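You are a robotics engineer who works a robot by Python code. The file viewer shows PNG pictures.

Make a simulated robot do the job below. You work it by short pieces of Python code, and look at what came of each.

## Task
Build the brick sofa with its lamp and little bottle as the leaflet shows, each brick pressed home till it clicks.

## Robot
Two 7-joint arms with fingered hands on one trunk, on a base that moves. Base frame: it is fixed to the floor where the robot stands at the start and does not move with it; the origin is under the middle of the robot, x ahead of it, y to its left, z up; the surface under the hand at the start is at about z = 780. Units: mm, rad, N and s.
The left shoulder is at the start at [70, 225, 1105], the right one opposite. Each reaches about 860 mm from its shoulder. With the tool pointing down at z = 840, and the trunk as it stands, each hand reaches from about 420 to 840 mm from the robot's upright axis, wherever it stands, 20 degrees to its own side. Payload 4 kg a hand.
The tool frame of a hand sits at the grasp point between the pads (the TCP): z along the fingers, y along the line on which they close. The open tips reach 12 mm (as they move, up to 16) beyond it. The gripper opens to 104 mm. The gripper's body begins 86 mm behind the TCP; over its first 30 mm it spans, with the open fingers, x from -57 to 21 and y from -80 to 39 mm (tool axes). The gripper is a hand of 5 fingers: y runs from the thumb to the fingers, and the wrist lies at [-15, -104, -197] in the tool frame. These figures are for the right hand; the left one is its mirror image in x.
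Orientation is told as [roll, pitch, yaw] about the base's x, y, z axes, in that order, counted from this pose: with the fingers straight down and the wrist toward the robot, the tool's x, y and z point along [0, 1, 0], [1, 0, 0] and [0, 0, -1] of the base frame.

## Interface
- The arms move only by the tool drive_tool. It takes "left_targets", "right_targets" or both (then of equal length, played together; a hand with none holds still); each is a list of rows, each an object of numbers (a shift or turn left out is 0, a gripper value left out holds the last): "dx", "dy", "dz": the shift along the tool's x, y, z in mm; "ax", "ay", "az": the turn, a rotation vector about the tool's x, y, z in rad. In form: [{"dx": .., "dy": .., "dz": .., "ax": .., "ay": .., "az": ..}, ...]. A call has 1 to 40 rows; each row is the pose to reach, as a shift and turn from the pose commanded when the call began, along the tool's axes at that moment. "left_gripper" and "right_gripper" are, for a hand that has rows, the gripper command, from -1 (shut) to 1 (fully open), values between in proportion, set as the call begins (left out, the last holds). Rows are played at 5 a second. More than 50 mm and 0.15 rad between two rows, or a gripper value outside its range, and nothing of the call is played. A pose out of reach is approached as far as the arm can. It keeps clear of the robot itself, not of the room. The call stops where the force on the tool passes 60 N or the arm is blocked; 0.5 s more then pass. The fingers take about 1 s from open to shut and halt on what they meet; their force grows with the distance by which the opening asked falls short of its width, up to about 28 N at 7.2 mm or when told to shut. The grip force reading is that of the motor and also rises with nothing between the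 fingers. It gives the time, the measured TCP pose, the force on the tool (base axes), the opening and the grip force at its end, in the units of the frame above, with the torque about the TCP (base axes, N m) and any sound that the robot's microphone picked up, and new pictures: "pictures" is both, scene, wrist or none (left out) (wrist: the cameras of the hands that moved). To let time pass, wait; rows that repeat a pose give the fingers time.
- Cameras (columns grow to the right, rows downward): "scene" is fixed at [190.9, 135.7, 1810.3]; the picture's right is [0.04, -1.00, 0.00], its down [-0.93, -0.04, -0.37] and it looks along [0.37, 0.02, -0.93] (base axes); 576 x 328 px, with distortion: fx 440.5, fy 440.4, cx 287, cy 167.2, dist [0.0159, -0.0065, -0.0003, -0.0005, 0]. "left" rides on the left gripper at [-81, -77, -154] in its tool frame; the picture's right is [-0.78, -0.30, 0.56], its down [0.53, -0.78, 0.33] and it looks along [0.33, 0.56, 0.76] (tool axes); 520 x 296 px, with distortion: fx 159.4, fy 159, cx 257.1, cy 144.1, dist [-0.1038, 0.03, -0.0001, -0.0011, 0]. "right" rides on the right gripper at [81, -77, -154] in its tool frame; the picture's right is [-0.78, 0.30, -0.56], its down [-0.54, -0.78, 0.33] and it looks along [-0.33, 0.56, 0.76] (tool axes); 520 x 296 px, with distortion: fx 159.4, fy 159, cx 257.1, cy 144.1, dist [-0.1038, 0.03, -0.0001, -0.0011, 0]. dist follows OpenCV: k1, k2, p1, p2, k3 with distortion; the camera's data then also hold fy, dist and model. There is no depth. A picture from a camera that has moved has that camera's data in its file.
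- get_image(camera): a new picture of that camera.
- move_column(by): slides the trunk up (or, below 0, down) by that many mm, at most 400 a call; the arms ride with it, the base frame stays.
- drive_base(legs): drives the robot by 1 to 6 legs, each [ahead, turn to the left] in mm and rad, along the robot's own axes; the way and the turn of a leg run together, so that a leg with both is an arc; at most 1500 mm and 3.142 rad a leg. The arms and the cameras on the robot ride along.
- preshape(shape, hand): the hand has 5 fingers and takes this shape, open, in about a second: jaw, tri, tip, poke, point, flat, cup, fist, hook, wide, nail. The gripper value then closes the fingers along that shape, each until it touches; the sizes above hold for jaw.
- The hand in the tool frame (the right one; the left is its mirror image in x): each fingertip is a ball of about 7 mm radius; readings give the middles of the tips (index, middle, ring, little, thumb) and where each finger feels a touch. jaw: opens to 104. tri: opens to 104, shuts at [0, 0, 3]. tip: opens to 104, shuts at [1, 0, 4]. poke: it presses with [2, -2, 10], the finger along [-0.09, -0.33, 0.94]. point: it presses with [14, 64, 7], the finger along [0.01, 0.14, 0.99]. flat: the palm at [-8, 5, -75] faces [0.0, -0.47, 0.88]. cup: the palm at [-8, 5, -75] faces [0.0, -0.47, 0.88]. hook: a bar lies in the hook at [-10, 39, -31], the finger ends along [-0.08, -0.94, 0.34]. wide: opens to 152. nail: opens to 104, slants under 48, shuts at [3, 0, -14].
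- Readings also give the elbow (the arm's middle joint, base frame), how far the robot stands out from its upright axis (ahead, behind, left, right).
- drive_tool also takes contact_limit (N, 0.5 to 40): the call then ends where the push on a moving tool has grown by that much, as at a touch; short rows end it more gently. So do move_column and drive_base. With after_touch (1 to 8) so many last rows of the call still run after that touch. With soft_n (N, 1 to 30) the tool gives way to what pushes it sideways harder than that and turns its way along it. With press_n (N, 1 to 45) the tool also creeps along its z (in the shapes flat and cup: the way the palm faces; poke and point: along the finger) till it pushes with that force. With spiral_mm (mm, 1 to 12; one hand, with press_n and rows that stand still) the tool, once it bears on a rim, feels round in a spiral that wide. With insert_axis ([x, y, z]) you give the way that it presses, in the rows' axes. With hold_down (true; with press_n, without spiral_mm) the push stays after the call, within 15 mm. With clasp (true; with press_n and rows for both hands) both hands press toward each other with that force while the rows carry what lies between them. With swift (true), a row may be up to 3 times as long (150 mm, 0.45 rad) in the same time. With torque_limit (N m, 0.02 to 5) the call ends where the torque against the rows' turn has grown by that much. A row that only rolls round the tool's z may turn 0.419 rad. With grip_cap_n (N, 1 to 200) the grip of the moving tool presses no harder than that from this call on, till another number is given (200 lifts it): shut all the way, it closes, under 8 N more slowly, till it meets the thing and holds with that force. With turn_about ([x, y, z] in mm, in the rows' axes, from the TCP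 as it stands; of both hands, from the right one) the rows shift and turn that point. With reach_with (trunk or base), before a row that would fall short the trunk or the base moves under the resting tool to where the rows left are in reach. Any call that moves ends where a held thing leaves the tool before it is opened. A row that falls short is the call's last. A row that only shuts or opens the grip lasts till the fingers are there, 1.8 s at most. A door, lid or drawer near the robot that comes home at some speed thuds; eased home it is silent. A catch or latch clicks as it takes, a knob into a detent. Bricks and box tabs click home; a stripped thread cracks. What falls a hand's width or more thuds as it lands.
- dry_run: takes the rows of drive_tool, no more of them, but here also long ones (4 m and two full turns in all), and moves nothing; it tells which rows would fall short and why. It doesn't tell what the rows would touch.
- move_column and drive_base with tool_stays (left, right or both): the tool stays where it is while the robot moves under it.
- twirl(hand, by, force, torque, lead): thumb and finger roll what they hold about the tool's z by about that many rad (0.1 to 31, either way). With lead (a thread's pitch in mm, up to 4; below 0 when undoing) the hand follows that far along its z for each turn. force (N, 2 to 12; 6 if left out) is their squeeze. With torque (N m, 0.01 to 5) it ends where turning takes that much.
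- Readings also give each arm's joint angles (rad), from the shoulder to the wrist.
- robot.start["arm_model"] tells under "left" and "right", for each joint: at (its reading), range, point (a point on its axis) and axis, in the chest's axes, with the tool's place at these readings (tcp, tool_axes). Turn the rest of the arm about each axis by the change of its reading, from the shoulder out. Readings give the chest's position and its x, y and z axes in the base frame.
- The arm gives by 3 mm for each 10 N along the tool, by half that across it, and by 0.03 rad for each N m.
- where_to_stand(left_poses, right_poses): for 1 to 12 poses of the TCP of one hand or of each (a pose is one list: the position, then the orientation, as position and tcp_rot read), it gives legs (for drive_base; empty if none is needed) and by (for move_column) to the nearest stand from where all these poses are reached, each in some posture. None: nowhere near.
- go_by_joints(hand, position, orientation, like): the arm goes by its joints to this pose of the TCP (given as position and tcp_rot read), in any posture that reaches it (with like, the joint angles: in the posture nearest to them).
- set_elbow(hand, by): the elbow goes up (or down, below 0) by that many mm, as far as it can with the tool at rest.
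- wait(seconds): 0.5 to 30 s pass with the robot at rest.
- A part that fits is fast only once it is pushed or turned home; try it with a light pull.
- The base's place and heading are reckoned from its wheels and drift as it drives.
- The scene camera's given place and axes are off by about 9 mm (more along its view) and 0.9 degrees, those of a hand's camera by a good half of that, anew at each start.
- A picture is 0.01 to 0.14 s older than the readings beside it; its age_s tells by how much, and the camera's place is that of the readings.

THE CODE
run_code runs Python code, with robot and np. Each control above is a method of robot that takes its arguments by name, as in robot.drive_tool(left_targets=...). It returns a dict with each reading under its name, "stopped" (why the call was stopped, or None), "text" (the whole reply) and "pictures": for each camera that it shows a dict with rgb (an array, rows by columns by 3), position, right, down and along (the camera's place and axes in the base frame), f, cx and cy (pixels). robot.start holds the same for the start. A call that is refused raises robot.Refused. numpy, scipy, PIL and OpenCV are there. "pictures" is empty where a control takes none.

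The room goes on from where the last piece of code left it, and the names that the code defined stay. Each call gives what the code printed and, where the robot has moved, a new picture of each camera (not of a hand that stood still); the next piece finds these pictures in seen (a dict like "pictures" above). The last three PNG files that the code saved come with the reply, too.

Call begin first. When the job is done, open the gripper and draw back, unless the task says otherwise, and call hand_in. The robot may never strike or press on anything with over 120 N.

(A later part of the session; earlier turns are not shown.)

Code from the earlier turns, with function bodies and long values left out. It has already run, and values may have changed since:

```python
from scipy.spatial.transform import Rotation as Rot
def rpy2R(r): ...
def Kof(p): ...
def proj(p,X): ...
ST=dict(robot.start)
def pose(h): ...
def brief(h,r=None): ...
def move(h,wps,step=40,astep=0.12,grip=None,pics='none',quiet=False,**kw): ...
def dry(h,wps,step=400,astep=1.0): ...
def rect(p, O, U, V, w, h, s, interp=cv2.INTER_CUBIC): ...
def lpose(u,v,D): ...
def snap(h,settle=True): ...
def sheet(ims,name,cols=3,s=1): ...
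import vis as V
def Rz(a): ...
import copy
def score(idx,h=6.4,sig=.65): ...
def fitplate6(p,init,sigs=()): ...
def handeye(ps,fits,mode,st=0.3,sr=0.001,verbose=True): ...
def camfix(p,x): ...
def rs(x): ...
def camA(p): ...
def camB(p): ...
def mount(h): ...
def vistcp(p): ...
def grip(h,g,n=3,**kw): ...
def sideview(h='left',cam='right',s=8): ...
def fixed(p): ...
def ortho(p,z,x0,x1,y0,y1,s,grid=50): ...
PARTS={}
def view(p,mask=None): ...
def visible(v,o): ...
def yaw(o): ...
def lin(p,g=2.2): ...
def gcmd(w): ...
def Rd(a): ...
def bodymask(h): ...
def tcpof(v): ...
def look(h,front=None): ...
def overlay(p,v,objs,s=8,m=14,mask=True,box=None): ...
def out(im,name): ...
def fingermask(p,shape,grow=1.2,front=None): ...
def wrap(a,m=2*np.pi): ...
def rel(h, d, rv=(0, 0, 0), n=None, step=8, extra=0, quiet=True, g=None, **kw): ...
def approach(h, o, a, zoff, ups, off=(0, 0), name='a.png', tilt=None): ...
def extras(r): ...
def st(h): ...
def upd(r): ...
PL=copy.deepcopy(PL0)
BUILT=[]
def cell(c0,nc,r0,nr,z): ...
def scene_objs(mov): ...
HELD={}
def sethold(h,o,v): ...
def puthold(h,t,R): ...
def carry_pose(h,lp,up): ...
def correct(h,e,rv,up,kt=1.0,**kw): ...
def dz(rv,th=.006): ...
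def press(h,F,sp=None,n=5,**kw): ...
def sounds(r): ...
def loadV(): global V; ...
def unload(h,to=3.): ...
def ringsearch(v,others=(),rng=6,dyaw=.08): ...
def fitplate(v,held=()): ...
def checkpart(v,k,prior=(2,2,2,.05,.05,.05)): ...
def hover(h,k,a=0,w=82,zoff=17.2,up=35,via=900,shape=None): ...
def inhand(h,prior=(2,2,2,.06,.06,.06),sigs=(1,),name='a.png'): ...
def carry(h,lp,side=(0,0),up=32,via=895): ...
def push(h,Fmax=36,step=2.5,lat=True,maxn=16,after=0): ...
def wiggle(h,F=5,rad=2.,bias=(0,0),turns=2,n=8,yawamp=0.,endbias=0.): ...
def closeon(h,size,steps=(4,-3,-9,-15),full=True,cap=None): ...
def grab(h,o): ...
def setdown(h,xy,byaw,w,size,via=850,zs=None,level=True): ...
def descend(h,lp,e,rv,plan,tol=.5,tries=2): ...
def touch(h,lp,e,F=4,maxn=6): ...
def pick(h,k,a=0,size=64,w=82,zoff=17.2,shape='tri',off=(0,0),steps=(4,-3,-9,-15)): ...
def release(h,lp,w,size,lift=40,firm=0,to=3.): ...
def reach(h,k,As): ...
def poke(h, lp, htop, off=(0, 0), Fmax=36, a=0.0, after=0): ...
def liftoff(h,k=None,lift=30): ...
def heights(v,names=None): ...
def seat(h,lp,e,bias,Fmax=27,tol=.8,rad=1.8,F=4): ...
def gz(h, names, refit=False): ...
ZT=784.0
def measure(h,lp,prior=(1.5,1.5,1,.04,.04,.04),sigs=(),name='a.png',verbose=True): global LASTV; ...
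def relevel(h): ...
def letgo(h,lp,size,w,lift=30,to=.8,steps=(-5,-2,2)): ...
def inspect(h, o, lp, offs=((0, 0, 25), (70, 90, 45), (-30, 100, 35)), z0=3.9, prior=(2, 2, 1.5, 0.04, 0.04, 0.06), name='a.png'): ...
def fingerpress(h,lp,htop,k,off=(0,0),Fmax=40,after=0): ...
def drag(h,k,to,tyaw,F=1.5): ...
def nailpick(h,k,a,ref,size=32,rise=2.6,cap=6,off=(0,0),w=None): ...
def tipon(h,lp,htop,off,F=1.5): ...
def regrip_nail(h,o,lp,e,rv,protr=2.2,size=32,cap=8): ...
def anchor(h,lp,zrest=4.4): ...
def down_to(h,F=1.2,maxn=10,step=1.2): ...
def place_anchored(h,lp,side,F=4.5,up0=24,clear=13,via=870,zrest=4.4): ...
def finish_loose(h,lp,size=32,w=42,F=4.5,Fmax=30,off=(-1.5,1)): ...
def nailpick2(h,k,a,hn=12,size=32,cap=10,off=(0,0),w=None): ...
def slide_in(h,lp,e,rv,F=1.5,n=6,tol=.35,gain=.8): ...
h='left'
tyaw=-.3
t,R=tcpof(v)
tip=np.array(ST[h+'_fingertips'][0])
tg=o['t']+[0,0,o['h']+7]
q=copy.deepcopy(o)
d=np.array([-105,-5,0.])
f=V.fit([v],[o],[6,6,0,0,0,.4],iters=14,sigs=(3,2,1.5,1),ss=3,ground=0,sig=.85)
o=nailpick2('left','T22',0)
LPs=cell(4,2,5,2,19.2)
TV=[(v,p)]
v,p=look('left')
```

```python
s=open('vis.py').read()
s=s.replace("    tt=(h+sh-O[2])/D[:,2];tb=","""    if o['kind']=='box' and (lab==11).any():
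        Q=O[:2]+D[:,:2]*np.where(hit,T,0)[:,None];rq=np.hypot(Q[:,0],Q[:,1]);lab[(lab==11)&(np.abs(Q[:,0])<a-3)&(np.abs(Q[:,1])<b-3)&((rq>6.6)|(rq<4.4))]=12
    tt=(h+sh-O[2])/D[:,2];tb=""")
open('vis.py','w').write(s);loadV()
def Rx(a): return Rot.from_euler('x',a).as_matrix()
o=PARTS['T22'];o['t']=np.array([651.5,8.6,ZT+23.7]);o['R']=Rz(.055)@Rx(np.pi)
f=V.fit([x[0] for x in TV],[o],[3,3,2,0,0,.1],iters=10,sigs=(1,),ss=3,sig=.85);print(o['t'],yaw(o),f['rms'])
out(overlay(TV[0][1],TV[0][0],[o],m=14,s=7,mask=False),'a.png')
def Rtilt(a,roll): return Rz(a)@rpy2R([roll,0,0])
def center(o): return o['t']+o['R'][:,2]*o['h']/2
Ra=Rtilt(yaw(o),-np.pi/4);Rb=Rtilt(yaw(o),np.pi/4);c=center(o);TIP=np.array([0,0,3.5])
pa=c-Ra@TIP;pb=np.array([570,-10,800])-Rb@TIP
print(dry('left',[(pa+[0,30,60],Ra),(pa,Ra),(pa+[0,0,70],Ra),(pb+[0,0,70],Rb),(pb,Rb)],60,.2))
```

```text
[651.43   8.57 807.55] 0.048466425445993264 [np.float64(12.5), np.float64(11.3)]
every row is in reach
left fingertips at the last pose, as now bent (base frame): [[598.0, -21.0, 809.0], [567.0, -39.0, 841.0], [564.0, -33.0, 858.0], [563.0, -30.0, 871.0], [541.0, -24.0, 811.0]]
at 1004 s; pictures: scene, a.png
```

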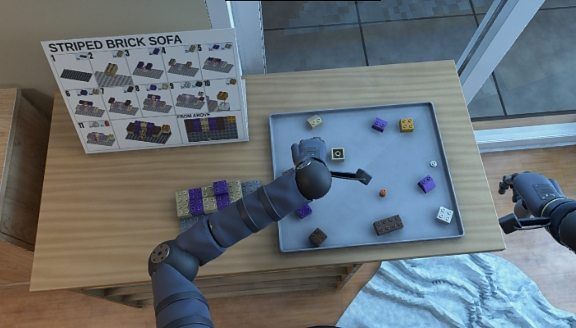

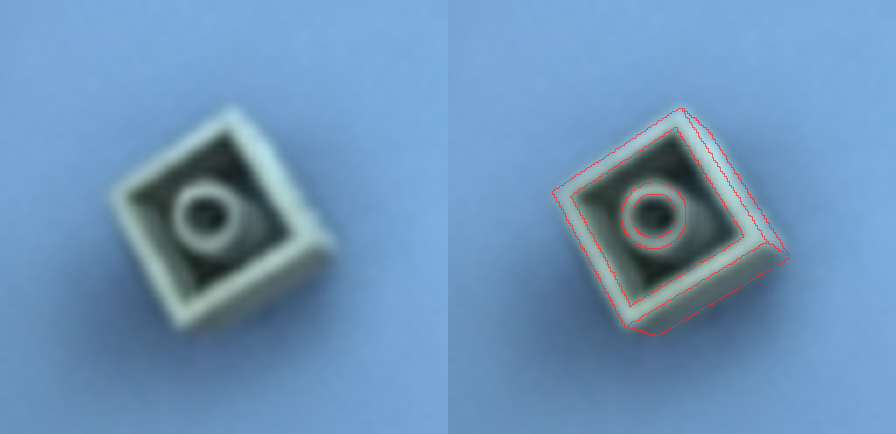

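```python
upd(robot.preshape(shape='tip',hand='left'))
def tilt_approach(h,o,Ra,gp,ups=(18,0,None)):
    # gp: grasp point in the part's frame
    pa=o['t']+o['R']@gp-Ra@TIP
    r=move(h,[(pa+[0,0,80],Ra)],step=25,astep=.09,grip=gcmd(44));r=move(h,[(pa+[0,0,38],Ra)],step=15)
    for up in ups:
        v,p=look(h,o);f=V.fit([v],[o],[2,2,0,0,0,.03],iters=8,sigs=(1,),ss=3,sig=.85);t,R=tcpof(v)
        d=o['t']+o['R']@gp-Ra@TIP+[0,0,up or 0]-t;print(' part',o['t'],np.array(f['rms']),'move',d)
        if up is None: break
        r=rel(h,d,dz(Rot.from_matrix(Ra@R.T).as_rotvec()),step=5,contact_limit=3)
        if r['stopped']: break
    out(overlay(p,v,[o],m=22,s=7),'a.png');st(h);return d
d=tilt_approach('left',o,Ra,np.array([0,0,9.6]))
```

```text
left p=[652.4  12.4 877.3] rot=[-0.788, 0.0, 0.047] F=[0.5, -0.8, 0.0] w=43.4 g=0.0 stop=None
left p=[649.6   9.9 841. ] rot=[-0.79, 0.001, 0.046] F=[-0.4, 0.4, -0.4] w=43.4 g=0.0 stop=None
 part [651.42   9.21 807.55] [12.2] move [  2.61   1.85 -22.64]
 part [650.97   9.84 807.55] [11.9] move [ -0.33  -1.55 -16.29]
 part [651.37  10.32 807.55] [11.4] move [-0.33  0.77 -1.1 ]
left [652.0, 12.6, 801.2] [-0.789, 0.0, 0.045] F [0.09, 0.19, 0.03] T [0.0, 0.02, 0.02] w 43.4 g 0.0 tips [[0.0, 28.8, 4.6], [0.4, -29.2, 3.3]] touch None
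at 1013 s; pictures: scene, left, a.png
```

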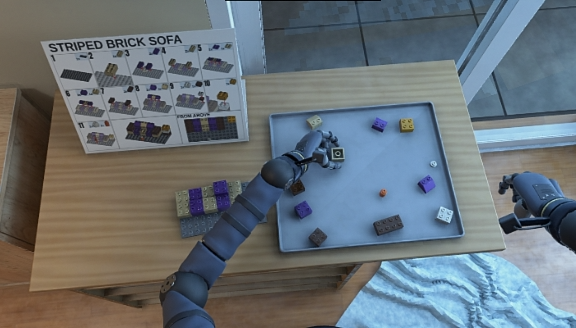

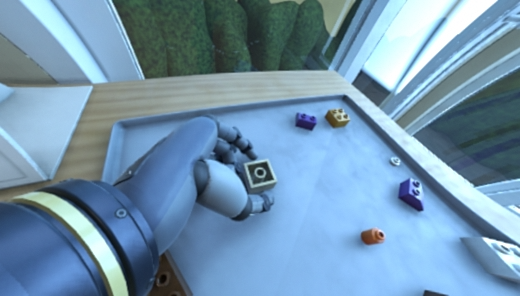

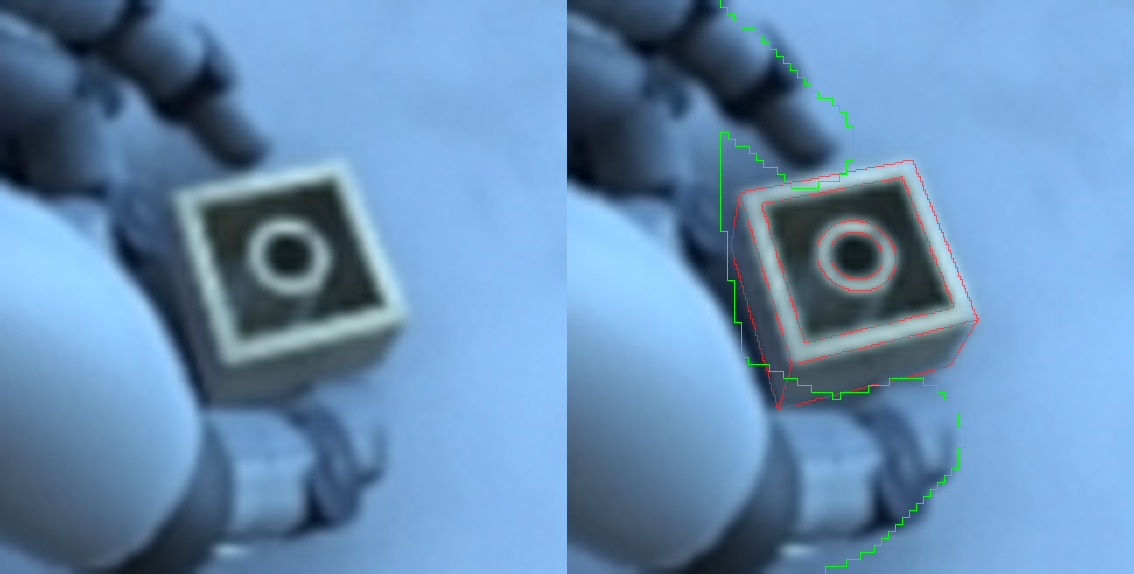

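```python
class Halt(Exception): pass
def held_ok(h,size):
    tp=np.array(ST[h+'_fingertips']);gap=tp[0][1]-tp[4][1]
    if not(size-2<gap<size+16) or ST[h+'_grip_force']<2: raise Halt('not holding: gap %.1f force %.1f'%(gap,ST[h+'_grip_force']))
for s_ in (4,-3,-9): grip('left',gcmd(32+s_),4,grip_cap_n=15)
grip('left',-1,6,grip_cap_n=15);upd(robot.wait(seconds=.7));st('left');held_ok('left',32)
grab('left',o);rel('left',(0,0,60),step=6);inhand('left');held_ok('left',32)
Rb=Rtilt(.048,np.pi/4)
r=move('left',[([570,-10,860],Rb)],step=15,astep=.07);inhand('left');st('left');held_ok('left',32)
print(HELD['left'][0]['R'])
```

```text
left [652.0, 12.7, 801.3] [-0.789, 0.0, 0.045] F [-0.2, -0.09, 0.46] T [0.03, 0.01, -0.02] w 28.6 g 15.4 tips [[-0.4, 21.0, 3.1], [1.0, -20.9, 2.9]] touch [[-0.4, 16.5, 4.2], None, None, None, [-0.3, -15.7, 3.0]]
 inhand [-5.41  0.59 -4.67] world tilt [   40.   -13. -3134.] [13.2]
left p=[570.8 -11.  860.1] rot=[0.784, -0.002, 0.052] F=[-0.3, 0.7, -0.4] w=28.4 g=15.5 stop=None
 inhand [-6.44  0.79 -5.43] world tilt [   69.     2. -1565.] [14.3]
left [570.8, -11.1, 859.9] [0.784, -0.002, 0.052] F [-0.1, -0.23, -0.36] T [-0.03, -0.02, 0.06] w 28.4 g 15.1 tips [[-0.9, 20.9, 3.4], [-0.5, -20.1, 1.9]] touch [[-0.6, 17.2, 4.0], None, None, None, [-1.0, -15.1, 2.9]]
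[[ 1.   -0.   -0.07]
 [ 0.07  0.01  1.  ]
 [-0.   -1.    0.01]]
at 1028 s; pictures: scene, left, a.png
```

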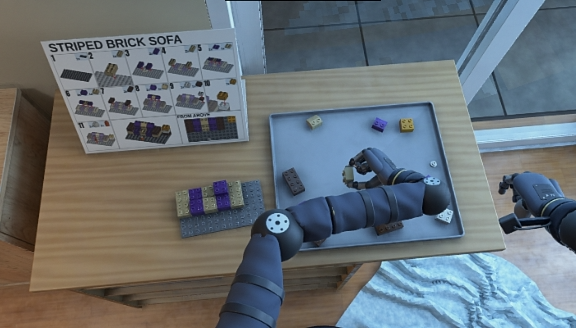

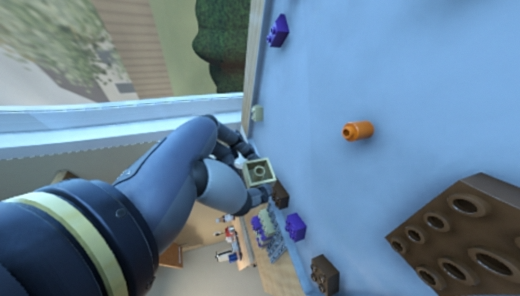

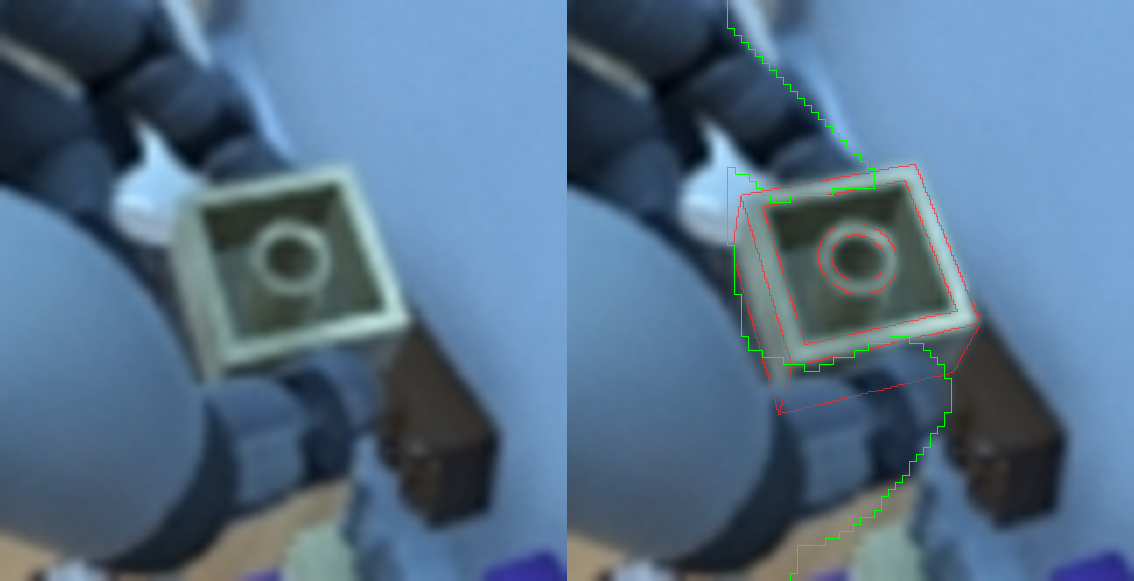

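```python
def tilt_set(h,size=32):
    o=puthold(h,*pose(h));zmin=min((V.corners(o)[:,2]).min(),1e9)
    body=np.array([[x,y,z] for x in(-16,16) for y in(-16,16) for z in(0,o['h'])])@o['R'].T+o['t'];zb=body[:,2].min()
    rel(h,(0,0,ZT+8-zb),step=8,contact_limit=3);down_to(h,F=.9,maxn=12,step=1.5);st(h)
    for s in (-6,-2,3): grip(h,gcmd(size+s),3)
    grip(h,gcmd(size+14),3);o=puthold(h,*pose(h));HELD.pop(h)
    rel(h,(0,0,45),step=6,contact_limit=3);return o
o=tilt_set('left')
r=move('left',[([570,-10,875],pose('left')[1]),([570,0,880],Rd(.05))],step=15,astep=.09)
o['R']=Rz(yaw(o))@Rx(-np.pi/2);o['t'][2]=ZT+15.9
v,p=look('left');f=V.fit([v],[o],[4,4,0,0,0,.15],iters=12,sigs=(2,1.5,1),ss=3,sig=.85);print(o['t'],yaw(o),f['rms'])
out(overlay(p,v,[o],m=22,s=7),'a.png')
```

```text
left [569.4, -12.9, 802.5] [0.784, -0.002, 0.052] F [0.03, 0.28, 1.34] T [0.04, -0.06, -0.02] w 28.4 g 14.8 tips [[-0.9, 20.9, 3.4], [-0.5, -20.1, 1.9]] touch [[-0.5, 16.6, 3.8], None, None, None, [-1.4, -15.0, 2.3]]
left p=[568.6   0.9 880.1] rot=[-0.002, 0.005, 0.05] F=[-0.6, 0.2, 1.0] w=41.8 g=0.1 stop=None
[570.41 -19.62 799.9 ] 0.08266467070149103 [np.float64(9.2)]
at 1050 s; pictures: scene, left, a.png
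```

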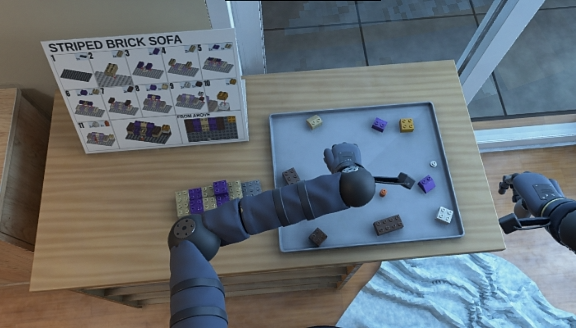

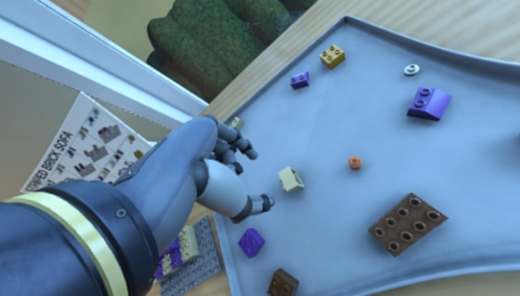

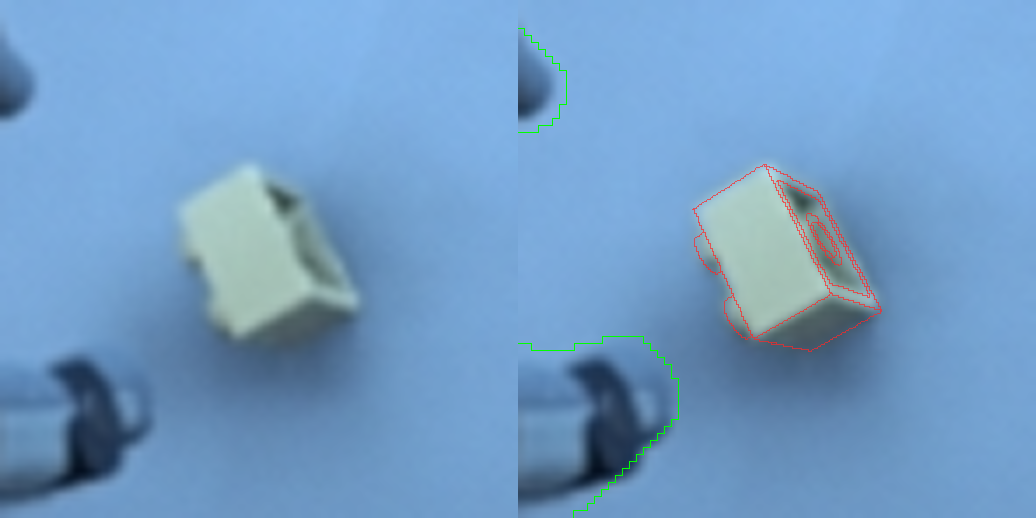

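```python
Ra=Rtilt(yaw(o),-np.pi/4)
d=tilt_approach('left',o,Ra,np.array([0,0,12.5]),ups=(24,8,0,None))
if np.abs(d).max()>2.5: raise Halt('off')
for s_ in (4,-3,-9): grip('left',gcmd(32+s_),4,grip_cap_n=15)
grip('left',-1,6,grip_cap_n=15);upd(robot.wait(seconds=.7));st('left');held_ok('left',32)
grab('left',o);rel('left',(0,0,60),step=6);inhand('left');held_ok('left',32)
r=move('left',[([575,-5,860],Rtilt(.05,np.pi/4))],step=15,astep=.07);inhand('left');st('left');held_ok('left',32)
print(HELD['left'][0]['R'])
```

```text
left p=[568.4  -2.9 881.7] rot=[-0.782, -0.005, 0.084] F=[0.2, 0.0, 0.7] w=41.8 g=0.1 stop=None
left p=[572.   -7.3 839.9] rot=[-0.781, 0.003, 0.084] F=[-1.0, -0.6, 1.2] w=41.8 g=0.0 stop=None
 part [570.15 -20.44 799.9 ] [5.6] move [ -2.5    1.73 -13.65]
 part [571.23 -19.22 799.9 ] [8.] move [  1.28   0.25 -18.56]
 part [570.89 -19.07 799.9 ] [8.] move [-0.41 -0.07 -6.47]
 part [570.52 -20.54 799.9 ] [8.2] move [ 0.47  0.76 -1.15]
left [569.1, -6.2, 803.9] [-0.781, 0.003, 0.084] F [0.08, -0.03, 0.28] T [0.01, 0.0, -0.05] w 41.8 g 0.1 tips [[-0.5, 29.1, 4.0], [0.0, -30.4, 3.5]] touch None
left [569.1, -6.1, 803.9] [-0.781, 0.003, 0.084] F [-0.15, 0.05, -0.11] T [0.0, -0.03, -0.02] w 29.3 g 15.3 tips [[-1.1, 20.0, 4.0], [0.3, -20.4, 2.0]] touch [[-1.5, 15.6, 3.7], None, None, None, [-0.5, -14.5, 1.8]]
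 inhand [-7.89  1.13 12.28] world tilt [   49.    -6. -1587.] [7.8]
left p=[574.9  -2.8 859.6] rot=[0.782, -0.006, 0.051] F=[0.0, -0.6, -0.3] w=28.2 g=14.4 stop=None
 inhand [-7.96  0.96 12.23] world tilt [ 58.  14. -15.] [11.]
left [574.9, -2.8, 859.5] [0.781, -0.006, 0.051] F [0.02, 0.19, -0.02] T [-0.03, -0.03, 0.04] w 28.4 g 15.2 tips [[-1.1, 20.0, 4.0], [-0.4, -20.3, 3.2]] touch [[-1.2, 16.1, 3.5], None, None, None, [-1.1, -15.7, 3.0]]
[[ 1.   -0.06  0.01]
 [ 0.06  1.    0.02]
 [-0.01 -0.02  1.  ]]
at 1075 s; pictures: scene, left, a.png
```

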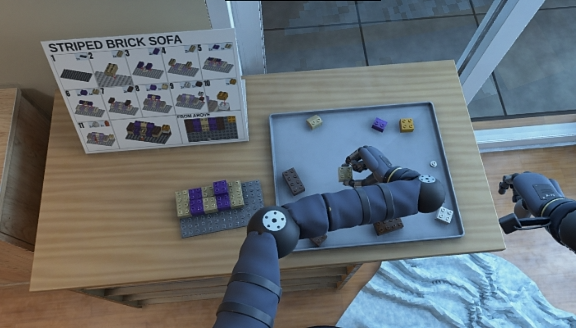

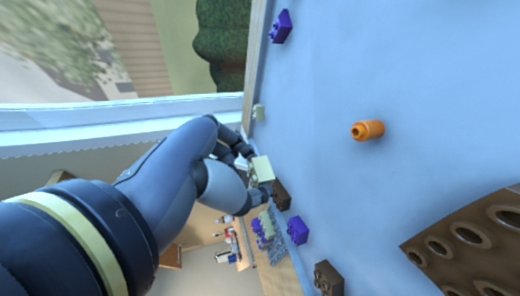

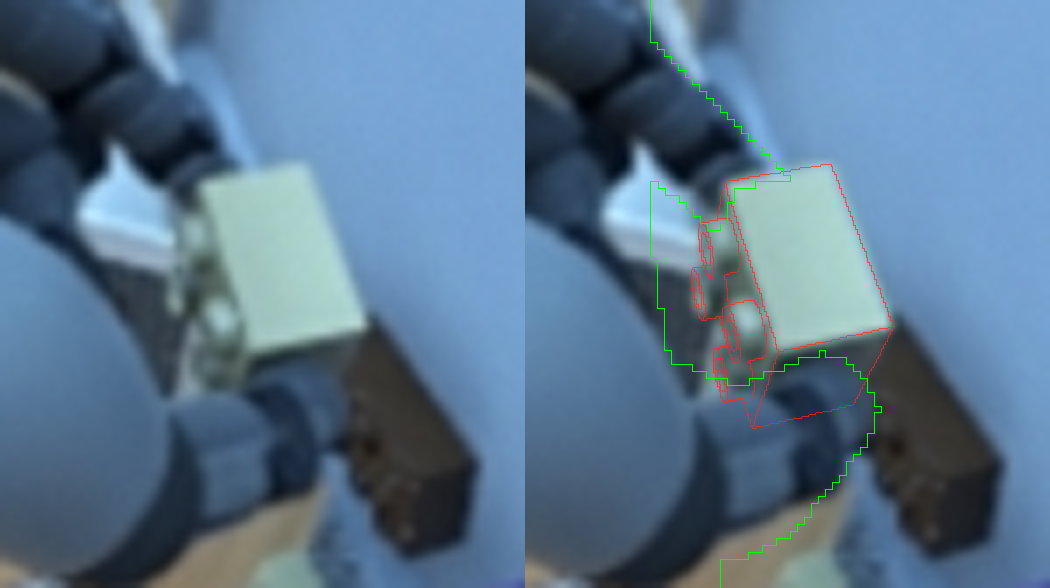

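```python
o=tilt_set('left')
r=move('left',[([575,-5,872],pose('left')[1]),([575,0,870],Rd(.05))],step=15,astep=.09)
o['R']=Rz(yaw(o));o['t'][2]=ZT
v,p=look('left');f=V.fit([v],[o],[4,4,0,0,0,.15],iters=12,sigs=(2,1.5,1),ss=3,ground=0,sig=.85);print(o['t'],yaw(o),f['rms'])
out(overlay(p,v,[o],m=22,s=7),'a.png')
def approach(h,o,a,zoff,ups,off=(0,0),name='a.png'):
    for i,up in enumerate(ups):
        v,p=look(h,o);t_0=o['t'].copy();f=V.fit([v],[o],[4,4,0,0,0,.1 if o['nx']>1 else 0],iters=8,sigs=(1.2,),ss=3,ground=0,sig=.85)
        t,R=tcpof(v);Rt=Rd(yaw(o)+a)
        d=o['t']+o['R']@np.r_[off,0]+[0,0,zoff+(up or 0)]-t;rv=Rot.from_matrix(Rt@R.T).as_rotvec()
        print(' part',o['t'],round(yaw(o),3),np.array(f['rms']),'move',d)
        out(overlay(p,v,[o],m=22,s=7),name)
        if np.linalg.norm(o['t']-t_0)>(6 if i==0 else 3.5): raise Halt('part not where expected')
        if up is None: break
        r=rel(h,d,dz(rv,.004),step=6,contact_limit=3.5)
        if r['stopped']: raise Halt('touch in approach')
    return d
_measure=measure
def measure(h,lp,**kw):
    held_ok(h,HELD[h][0]['nx']*16 if SIZE[0] is None else SIZE[0]);return _measure(h,lp,**kw)
SIZE=[None]
```

```text
left [575.4, -3.5, 798.8] [0.784, 0.001, 0.053] F [1.17, 0.53, 2.48] T [0.04, -0.07, -0.01] w 28.4 g 14.7 tips [[-0.6, 20.1, 3.4], [-0.9, -20.2, 1.9]] touch [[-0.5, 15.6, 3.7], None, None, None, [-0.7, -15.6, 1.7]]
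left p=[576.7  -0.2 871.1] rot=[-0.004, -0.005, 0.05] F=[-0.2, 0.5, -0.1] w=47.1 g=0.1 stop=None
[576.3   -0.94 784.  ] 0.03224493010187243 [np.float64(10.7)]
at 1091 s; pictures: scene, left, a.png
```

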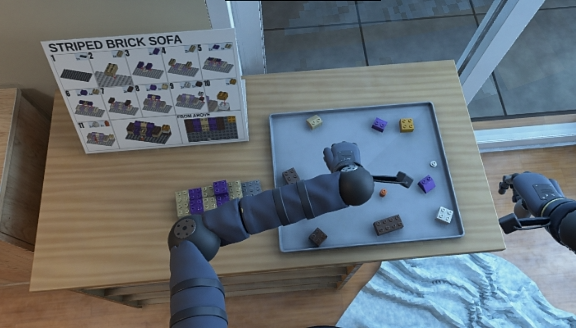

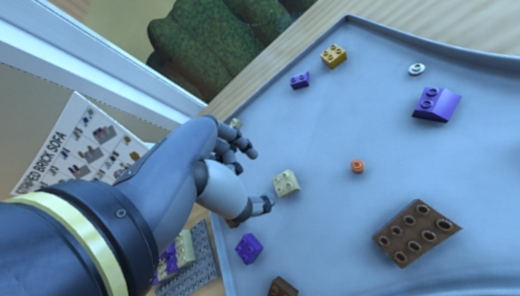

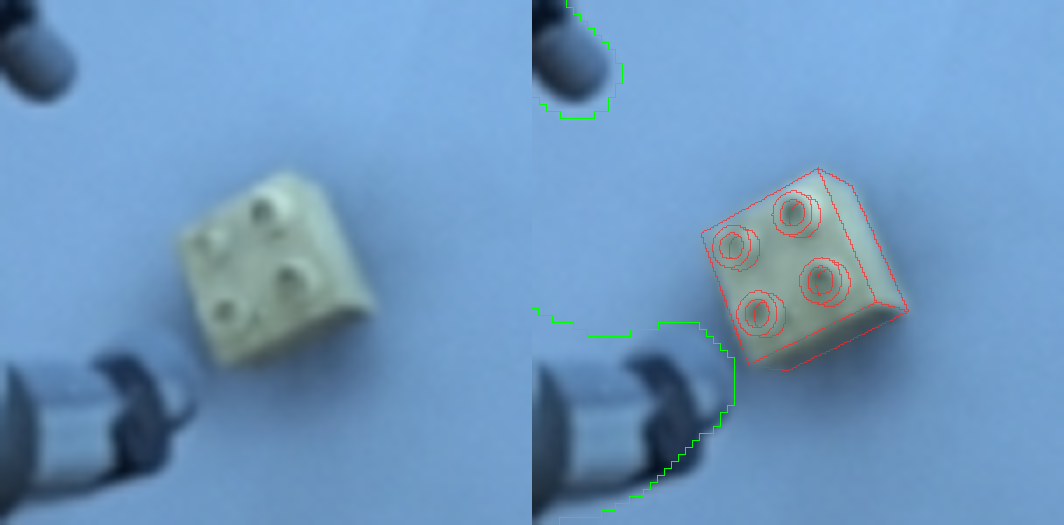

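```python
import inspect as _insp
print(PARTS)
print(PL)
print(len(BUILT), BUILT[-1])
s=robot.get_image(camera='scene')
print(s['text'][:1500])
```

```text
{'B24a': {'nx': 4, 'ny': 2, 'h': 19.2, 't': array([577.48, 121.46, 784.  ]), 'R': array([[ 0.88, -0.48,  0.  ],
       [ 0.48,  0.88,  0.  ],
       [ 0.  ,  0.  ,  1.  ]]), 'kind': 'box', 'mov': True, 'name': 'B24a'}, 'B24b': {'nx': 4, 'ny': 2, 'h': 19.2, 't': array([ 471.18, -109.32,  784.  ]), 'R': array([[ 0.3 ,  0.95,  0.  ],
       [-0.95,  0.3 ,  0.  ],
       [ 0.  ,  0.  ,  1.  ]]), 'kind': 'box', 'mov': True, 'name': 'B24b'}, 'P22b': {'nx': 2, 'ny': 2, 'h': 19.2, 't': array([503.28,  95.21, 784.  ]), 'R': array([[ 0.79, -0.61,  0.  ],
       [ 0.61,  0.79,  0.  ],
       [ 0.  ,  0.  ,  1.  ]]), 'kind': 'box', 'mov': True, 'name': 'P22b'}, 'T22': {'nx': 2, 'ny': 2, 'h': 19.2, 't': array([576.3 ,  -0.94, 784.  ]), 'R': array([[ 1.  , -0.03,  0.  ],
       [ 0.03,  1.  ,  0.  ],
       [ 0.  ,  0.  ,  1.  ]]), 'kind': 'box', 'mov': True, 'name': 'T22'}, 'G22': {'nx': 2, 'ny': 2, 'h': 19.2, 't': array([ 743.09, -171.82,  784.  ]), 'R': array([[ 1.  , -0.07,  0.  ],
       [ 0.07,  1.  ,  0.  ],
       [ 0.  ,  0.  ,  1.  ]]), 'kind': 'box', 'mov': True, 'name': 'G22'}, 'W22': {'nx': 2, 'ny': 2, 'h': 19.2, 't': array([ 499.09, -244.25,  784.  ]), 'R': array([[ 0.92,  0.39,  0.  ],
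       [-0.39,  0.92,  0.  ],
       [ 0.  ,  0.  ,  1.  ]]), 'kind': 'box', 'mov': True, 'name': 'W22'}, 'B22': {'nx': 2, 'ny': 2, 'h': 19.2, 't': array([439.11,  60.03, 784.  ]), 'R': array([[ 0.75,  0.66,  0.  ],
       [-0.66,  0.75,  0.  ],
       [ 0.  ,  0.  ,  1.  ]]), 'kind': 'box', 'mov': True, 'name': 'B22'}, 'Ts': {'nx': 2, 'ny': 2, 'h': 19.2, 't': array([750.43,  70.99, 784.  ]), 'R': array([[-0.84,  0.54,  0.  ],
       [-0.54, -0.84,  0.  ],
       [ 0.  ,  0.  ,  1.  ]]), 'kind': 'slope', 'mov': True, 'name': 'Ts'}, 'Psa': {'nx': 2, 'ny': 2, 'h': 19.2, 't': array([ 745.93, -101.63,  784.  ]), 'R': array([[-0.91, -0.42,  0.  ],
       [ 0.42, -0.91,  0.  ],
       [ 0.  ,  0.  ,  1.  ]]), 'kind': 'slope', 'mov': True, 'name': 'Psa'}, 'Psb': {'nx': 2, 'ny': 2, 'h': 19.2, 't': array([ 580.02, -213.83,  784.  ]), 'R': array([[ 0.79, -0.62,  0.  ],
       [ 0.62,  0.79,  0.  ],
       [ 0.  ,  0.  ,  1.  ]]), 'kind': 'slope', 'mov': True, 'name': 'Psb'}, 'Or': {'nx': 1, 'ny': 1, 'h': 19.2, 't': array([ 552.29, -102.39,  784.  ]), 'R': array([[1., 0., 0.],
       [0., 1., 0.],
       [0., 0., 1.]]), 'kind': 'round', 'mov': True, 'name': 'Or'}, 'Wr': {'nx': 1, 'ny': 1, 'h': 6.4, 't': array([ 635.88, -233.08,  784.  ]), 'R': array([[1., 0., 0.],
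       [0., 1., 0.],
       [0., 0., 1.]]), 'kind': 'round', 'mov': True, 'name': 'Wr'}}
{'nx': 7, 'ny': 13, 'h': 6.4, 't': array([506.53, 295.85, 781.22]), 'R': array([[ 0.98, -0.21,  0.  ],
       [ 0.21,  0.98,  0.  ],
       [ 0.  ,  0.  ,  1.  ]]), 'kind': 'box', 'mov': False, 'name': 'plate'}
9 ({'nx': 2, 'ny': 2, 'h': 19.2, 't': array([547.32, 296.56, 806.82]), 'R': array([[ 0.98, -0.21,  0.  ],
       [ 0.21,  0.98,  0.  ],
       [ 0.  ,  0.  ,  1.  ]]), 'kind': 'box', 'mov': False, 'name': 'P22a'}, array([40. , -8. , 25.6]))
taken
at 1091 s; pictures: none, as the robot has not moved
```

```python
import os
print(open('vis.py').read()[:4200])
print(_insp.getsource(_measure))
o=nailpick2('left','T22',0)
```

```text
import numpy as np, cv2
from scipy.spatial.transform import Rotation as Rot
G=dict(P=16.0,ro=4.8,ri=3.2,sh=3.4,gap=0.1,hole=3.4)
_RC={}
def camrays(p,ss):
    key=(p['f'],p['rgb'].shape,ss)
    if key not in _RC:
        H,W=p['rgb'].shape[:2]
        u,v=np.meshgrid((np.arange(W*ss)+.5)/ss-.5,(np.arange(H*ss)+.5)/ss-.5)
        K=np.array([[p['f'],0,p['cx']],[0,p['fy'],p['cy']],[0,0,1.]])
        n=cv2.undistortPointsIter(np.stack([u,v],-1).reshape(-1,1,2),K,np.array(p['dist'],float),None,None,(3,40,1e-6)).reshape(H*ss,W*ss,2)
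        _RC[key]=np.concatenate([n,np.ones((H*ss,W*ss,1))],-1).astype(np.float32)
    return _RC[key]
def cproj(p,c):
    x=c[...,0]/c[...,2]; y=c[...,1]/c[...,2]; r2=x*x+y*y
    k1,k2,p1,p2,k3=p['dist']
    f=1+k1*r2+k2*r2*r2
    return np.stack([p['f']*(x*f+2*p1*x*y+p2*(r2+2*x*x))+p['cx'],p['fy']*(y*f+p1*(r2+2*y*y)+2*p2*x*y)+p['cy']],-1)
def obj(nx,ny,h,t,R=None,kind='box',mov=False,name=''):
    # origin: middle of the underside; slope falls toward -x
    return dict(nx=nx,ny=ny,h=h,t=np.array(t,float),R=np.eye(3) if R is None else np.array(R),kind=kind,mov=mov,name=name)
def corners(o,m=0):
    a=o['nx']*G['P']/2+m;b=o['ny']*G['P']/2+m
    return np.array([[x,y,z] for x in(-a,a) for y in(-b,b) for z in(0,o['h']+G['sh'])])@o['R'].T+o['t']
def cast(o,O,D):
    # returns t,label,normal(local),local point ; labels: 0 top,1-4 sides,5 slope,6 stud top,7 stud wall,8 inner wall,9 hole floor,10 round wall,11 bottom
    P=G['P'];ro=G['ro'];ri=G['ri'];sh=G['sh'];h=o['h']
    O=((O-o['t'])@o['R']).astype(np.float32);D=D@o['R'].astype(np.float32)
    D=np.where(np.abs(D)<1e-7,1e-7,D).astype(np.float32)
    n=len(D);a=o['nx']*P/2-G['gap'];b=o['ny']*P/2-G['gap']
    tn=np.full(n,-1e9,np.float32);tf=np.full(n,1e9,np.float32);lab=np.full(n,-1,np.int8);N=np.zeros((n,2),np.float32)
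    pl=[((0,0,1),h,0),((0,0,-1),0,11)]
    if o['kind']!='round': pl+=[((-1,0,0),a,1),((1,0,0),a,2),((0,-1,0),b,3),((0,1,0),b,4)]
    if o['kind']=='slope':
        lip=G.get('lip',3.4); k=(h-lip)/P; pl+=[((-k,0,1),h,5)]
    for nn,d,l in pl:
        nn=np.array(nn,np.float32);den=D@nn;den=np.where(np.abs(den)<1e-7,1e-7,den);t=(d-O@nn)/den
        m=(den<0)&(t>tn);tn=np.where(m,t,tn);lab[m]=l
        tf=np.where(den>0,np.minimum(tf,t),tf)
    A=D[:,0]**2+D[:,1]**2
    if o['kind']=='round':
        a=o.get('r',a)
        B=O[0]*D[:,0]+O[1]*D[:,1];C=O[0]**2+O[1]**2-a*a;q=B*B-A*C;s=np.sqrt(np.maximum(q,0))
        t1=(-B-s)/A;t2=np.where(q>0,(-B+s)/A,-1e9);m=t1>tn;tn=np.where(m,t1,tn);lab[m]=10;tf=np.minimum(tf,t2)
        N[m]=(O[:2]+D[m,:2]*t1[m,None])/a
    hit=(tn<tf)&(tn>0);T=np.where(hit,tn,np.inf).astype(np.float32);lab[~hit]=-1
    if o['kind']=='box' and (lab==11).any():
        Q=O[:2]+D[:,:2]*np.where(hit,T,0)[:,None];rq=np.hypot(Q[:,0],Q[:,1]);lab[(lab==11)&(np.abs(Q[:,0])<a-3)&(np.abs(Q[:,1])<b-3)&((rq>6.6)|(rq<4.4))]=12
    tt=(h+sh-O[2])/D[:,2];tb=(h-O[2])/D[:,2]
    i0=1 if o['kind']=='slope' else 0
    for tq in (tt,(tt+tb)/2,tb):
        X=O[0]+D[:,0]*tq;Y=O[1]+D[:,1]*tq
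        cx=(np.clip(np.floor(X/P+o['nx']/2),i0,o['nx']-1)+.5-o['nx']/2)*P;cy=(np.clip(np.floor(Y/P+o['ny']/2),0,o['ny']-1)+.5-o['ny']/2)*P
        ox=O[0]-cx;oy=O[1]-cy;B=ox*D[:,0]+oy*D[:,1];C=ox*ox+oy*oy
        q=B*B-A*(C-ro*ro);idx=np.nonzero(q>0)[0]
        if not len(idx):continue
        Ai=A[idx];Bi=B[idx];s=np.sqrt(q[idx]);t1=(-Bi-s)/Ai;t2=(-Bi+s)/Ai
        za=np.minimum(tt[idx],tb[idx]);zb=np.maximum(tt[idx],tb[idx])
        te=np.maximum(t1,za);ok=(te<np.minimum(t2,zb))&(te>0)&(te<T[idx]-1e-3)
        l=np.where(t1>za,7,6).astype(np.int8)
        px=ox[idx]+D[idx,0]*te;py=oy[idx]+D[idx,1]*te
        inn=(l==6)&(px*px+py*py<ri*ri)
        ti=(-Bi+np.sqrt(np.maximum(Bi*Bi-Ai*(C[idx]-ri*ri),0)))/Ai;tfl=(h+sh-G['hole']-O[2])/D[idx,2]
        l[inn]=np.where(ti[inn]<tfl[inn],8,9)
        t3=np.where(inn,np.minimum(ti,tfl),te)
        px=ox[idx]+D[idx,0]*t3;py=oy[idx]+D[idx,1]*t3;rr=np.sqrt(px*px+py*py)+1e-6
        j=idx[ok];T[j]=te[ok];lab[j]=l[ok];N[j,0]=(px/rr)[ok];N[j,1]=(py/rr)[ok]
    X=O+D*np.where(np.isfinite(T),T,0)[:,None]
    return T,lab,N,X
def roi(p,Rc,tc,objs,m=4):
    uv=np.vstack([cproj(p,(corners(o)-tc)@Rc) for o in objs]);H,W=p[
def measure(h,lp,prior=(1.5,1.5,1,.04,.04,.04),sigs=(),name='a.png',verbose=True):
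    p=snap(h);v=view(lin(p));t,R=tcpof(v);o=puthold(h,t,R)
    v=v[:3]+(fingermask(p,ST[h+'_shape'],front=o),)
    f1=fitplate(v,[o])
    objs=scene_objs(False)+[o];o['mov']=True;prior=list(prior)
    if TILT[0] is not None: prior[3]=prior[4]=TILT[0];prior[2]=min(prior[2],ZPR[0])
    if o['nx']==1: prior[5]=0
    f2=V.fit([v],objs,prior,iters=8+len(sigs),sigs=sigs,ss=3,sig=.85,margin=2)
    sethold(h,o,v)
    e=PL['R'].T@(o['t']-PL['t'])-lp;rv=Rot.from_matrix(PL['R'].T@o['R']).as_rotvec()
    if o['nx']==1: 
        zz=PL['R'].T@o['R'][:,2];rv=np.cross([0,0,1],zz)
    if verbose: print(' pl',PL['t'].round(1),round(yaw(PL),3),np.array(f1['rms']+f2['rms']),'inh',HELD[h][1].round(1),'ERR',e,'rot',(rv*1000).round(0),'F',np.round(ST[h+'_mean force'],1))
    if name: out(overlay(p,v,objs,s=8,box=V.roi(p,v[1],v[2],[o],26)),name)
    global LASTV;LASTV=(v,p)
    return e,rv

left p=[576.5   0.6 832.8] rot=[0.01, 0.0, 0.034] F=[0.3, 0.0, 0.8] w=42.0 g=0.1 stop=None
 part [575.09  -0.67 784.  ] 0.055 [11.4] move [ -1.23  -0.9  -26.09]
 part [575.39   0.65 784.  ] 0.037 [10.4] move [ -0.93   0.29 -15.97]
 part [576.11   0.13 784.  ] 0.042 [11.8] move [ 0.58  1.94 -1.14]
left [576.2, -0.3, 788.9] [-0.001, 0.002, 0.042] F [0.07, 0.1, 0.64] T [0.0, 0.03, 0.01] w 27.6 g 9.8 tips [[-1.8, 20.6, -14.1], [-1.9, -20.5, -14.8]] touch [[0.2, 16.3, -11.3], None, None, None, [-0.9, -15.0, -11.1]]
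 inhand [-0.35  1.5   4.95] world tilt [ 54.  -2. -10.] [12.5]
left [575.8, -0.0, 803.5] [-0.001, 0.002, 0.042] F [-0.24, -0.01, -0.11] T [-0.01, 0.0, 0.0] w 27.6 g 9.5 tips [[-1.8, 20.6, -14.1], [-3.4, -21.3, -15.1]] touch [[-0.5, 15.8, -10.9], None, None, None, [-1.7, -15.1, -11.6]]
at 1109 s; pictures: scene, left, a.png
```

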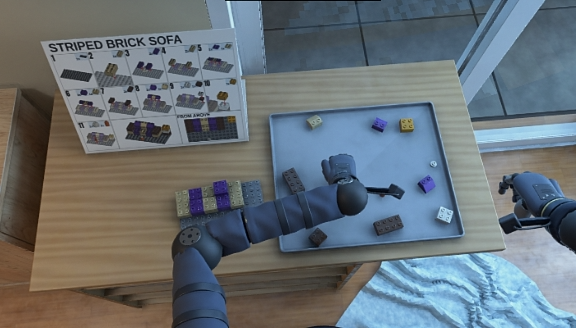

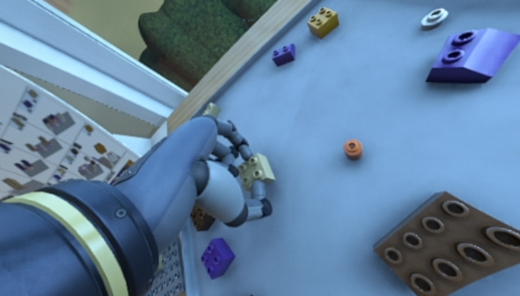

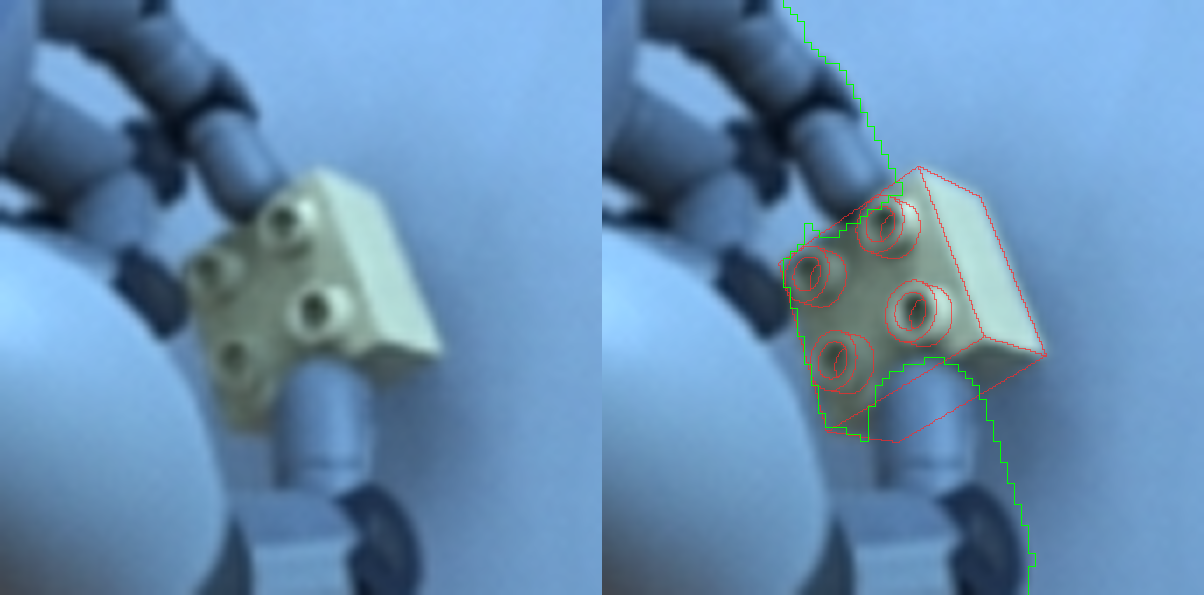

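```python
LPs=cell(4,2,5,2,19.2)
e,rv=place_anchored('left',LPs,(3,3.5),up0=31,clear=14,via=885)
```

```text
pl [506.2 295.8 780.4] 0.215 [8.5 9.8] inh [-0.5  1.6  4.9] ERR [ 3.52  4.32 29.33] rot [-1. -6. -7.] F [0.4 0.1 0.1]
 pl [506.8 296.  780.7] 0.214 [ 9.3 10.4] inh [-0.4  1.9  4.9] ERR [ 3.02  3.55 14.75] rot [  5. -12. -11.] F [ 0.1 -0.1 -0.1]
 pl [506.5 294.7 781.1] 0.214 [ 9.5 10.5] inh [-0.7  1.9  4.8] ERR [3.13 2.25 8.34] rot [ 13. -22.  -3.] F [-0.1 -0.1 -0.1]
 pl [507.  295.7 780. ] 0.213 [8.4 8.7] inh [0.2 1.7 4.8] ERR [3.6  3.7  3.17] rot [ 19.  -8. -28.] F [0.2 0.2 2.8]
 anchored by 1.23 ERR [2.97 3.01 4.4 ] [ 19.  -8. -27.] inh [-0.43  1.1   3.56]
 pl [507.  295.2 779.9] 0.214 [ 9.8 10.4] inh [-0.9  1.   3.5] ERR [2.24 1.19 4.15] rot [23.  0.  9.] F [0.5 0.8 2.7]
 pl [505.8 294.1 780.7] 0.216 [8.8 9.4] inh [-1.4  1.6  3.5] ERR [2.3  0.38 3.99] rot [14. -8. 11.] F [0.1 0.4 0.9]
 pl [504.8 293.4 779.9] 0.221 [ 9.7 10.1] inh [-1.1  1.7  3.5] ERR [0.76 0.81 3.86] rot [ 25. -14.  25.] F [ 0.2  0.2 -0. ]
 pl [504.4 292.8 781. ] 0.225 [ 8.9 10. ] inh [-1.4  1.5  3.5] ERR [0.62 0.25 3.21] rot [20. -6. -2.] F [0.1 0.  2.4]
 pl [504.4 292.7 781. ] 0.225 [9.  9.6] inh [-1.   1.3  3.5] ERR [0.42 0.52 3.41] rot [28. -2.  1.] F [ 0.4 -0.1  1. ]
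 pl [504.3 292.7 781.1] 0.225 [8.2 8.7] inh [-0.8  1.2  3.4] ERR [0.31 0.68 3.41] rot [36.  1.  5.] F [-0.1 -0.2  0.5]
 pl [504.4 292.6 781.9] 0.221 [8.7 9.3] inh [-0.7  1.2  3.4] ERR [0.34 0.63 3.54] rot [35.  2. -2.] F [-0.5  0.7  0.4]
 caught
left [537.5, 326.0, 814.9] [0.01, 0.013, 0.215] F [-0.51, 0.71, 0.41] T [-0.01, 0.0, 0.01] w 28.0 g 10.2 tips [[-1.8, 20.6, -14.1], [-2.4, -21.1, -14.7]] touch [[-0.1, 16.2, -10.8], None, None, None, [-0.3, -15.5, -11.0]]
at 1131 s; pictures: scene, left, a.png
```

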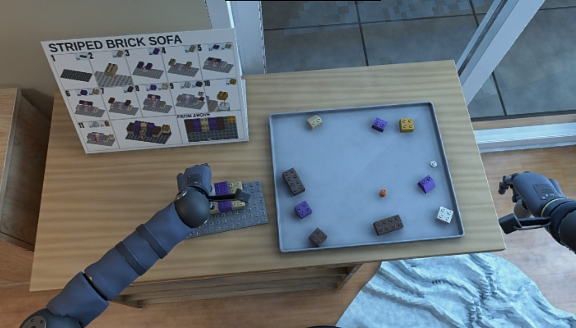

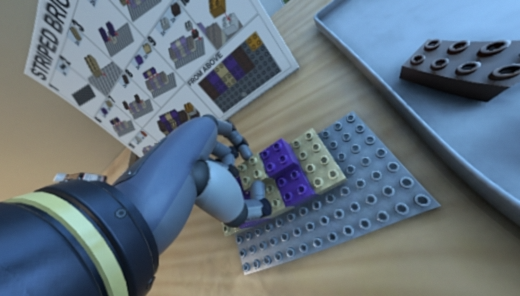

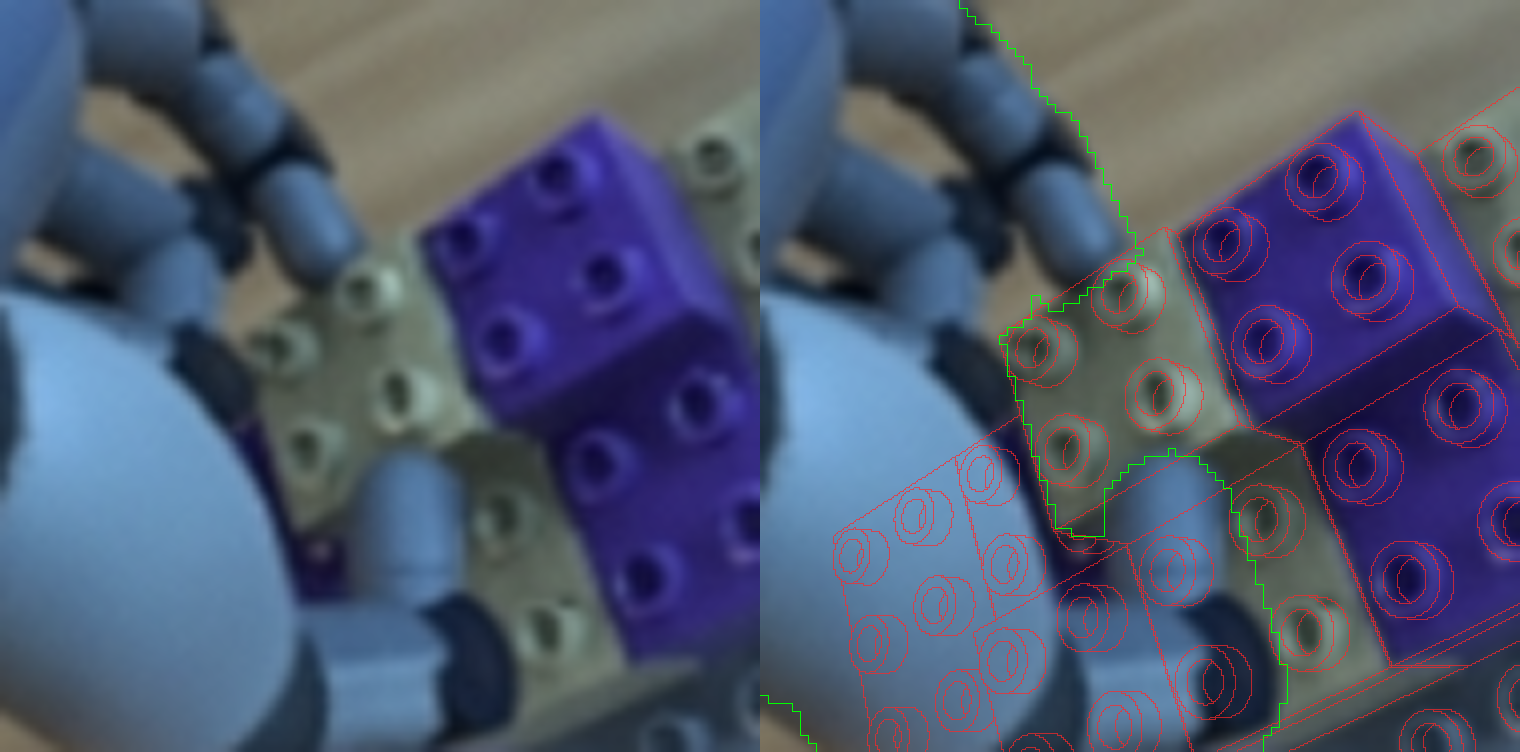

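```python
o,e,rv,hd=finish_loose('left',LPs,F=6)
print(hd)
```

```text
pl [504.2 292.5 780.4] 0.218 [8.7 8.2] inh [-0.1  1.7  3.4] ERR [0.88 1.04 2.38] rot [35. -5.  3.] F [ 0.5 -0.1  5.9]
unloaded [537.6, 325.4, 812.0] [0.4, -0.4, 2.3] [0.0, 0.05, -0.02]
left [536.8, 326.2, 810.7] [0.009, 0.013, 0.216] F [-0.3, -0.05, 0.0] T [0.0, 0.03, 0.01] w 43.0 g 0.1 tips [[-0.5, 27.5, -13.6], [-0.6, -29.4, -13.7]] touch None
 inspect T22 ERR [0.32 0.37 3.35] rot [23. -9.  2.] [10.3 11.   7.5] sd [0.03 0.03 0.11]
 tip off [-1.06  2.17 -1.47]
left p=[534.  328.8 841.2] rot=[0.005, 0.004, 0.22] F=[0.9, -0.5, -0.1] w=0.1 g=0.0 stop=stopped in row 10 (left hand): the force on the tool changed by as much as was asked; the commanded pose now lies on the row's line, as far along as the tool got
left [534.0, 328.8, 841.2] [0.005, 0.004, 0.22] F None T [0.01, -0.02, 0.02] w 0.1 g 0.0 tips [[-1.6, -0.9, 3.0], [-6.1, -3.7, -41.0]] touch [[0.5, -3.5, 7.0], None, None, None, None]
push z/F 841.2/3 838.1/7 837.2/9 835.4/12 834.3/13* 834.6/18 834.6/21 heard: click F [-1.89, 1.43, 21.46] T [-0.05, -0.08, -0.01]
left [535.7, 328.5, 834.6] [-0.005, -0.016, 0.229] F [-1.89, 1.43, 21.46] T [-0.05, -0.08, -0.01] w 0.1 g 0.1 tips [[-1.8, 0.0, 2.9], [-6.1, -3.7, -41.0]] touch [[-5.0, 3.1, 11.1], None, None, None, None]
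unloaded [535.7, 327.8, 835.4] [-0.2, 0.1, 2.2] [-0.02, -0.01, 0.02]
 plate [503.3  292.88 781.31] 0.22
 check T22 [ 1.17  0.25 -0.11] [  7. -34.  -7.] [7.] sd [0.28 0.48 0.94]
click
at 1166 s; pictures: scene, left, a.png, b.png
```

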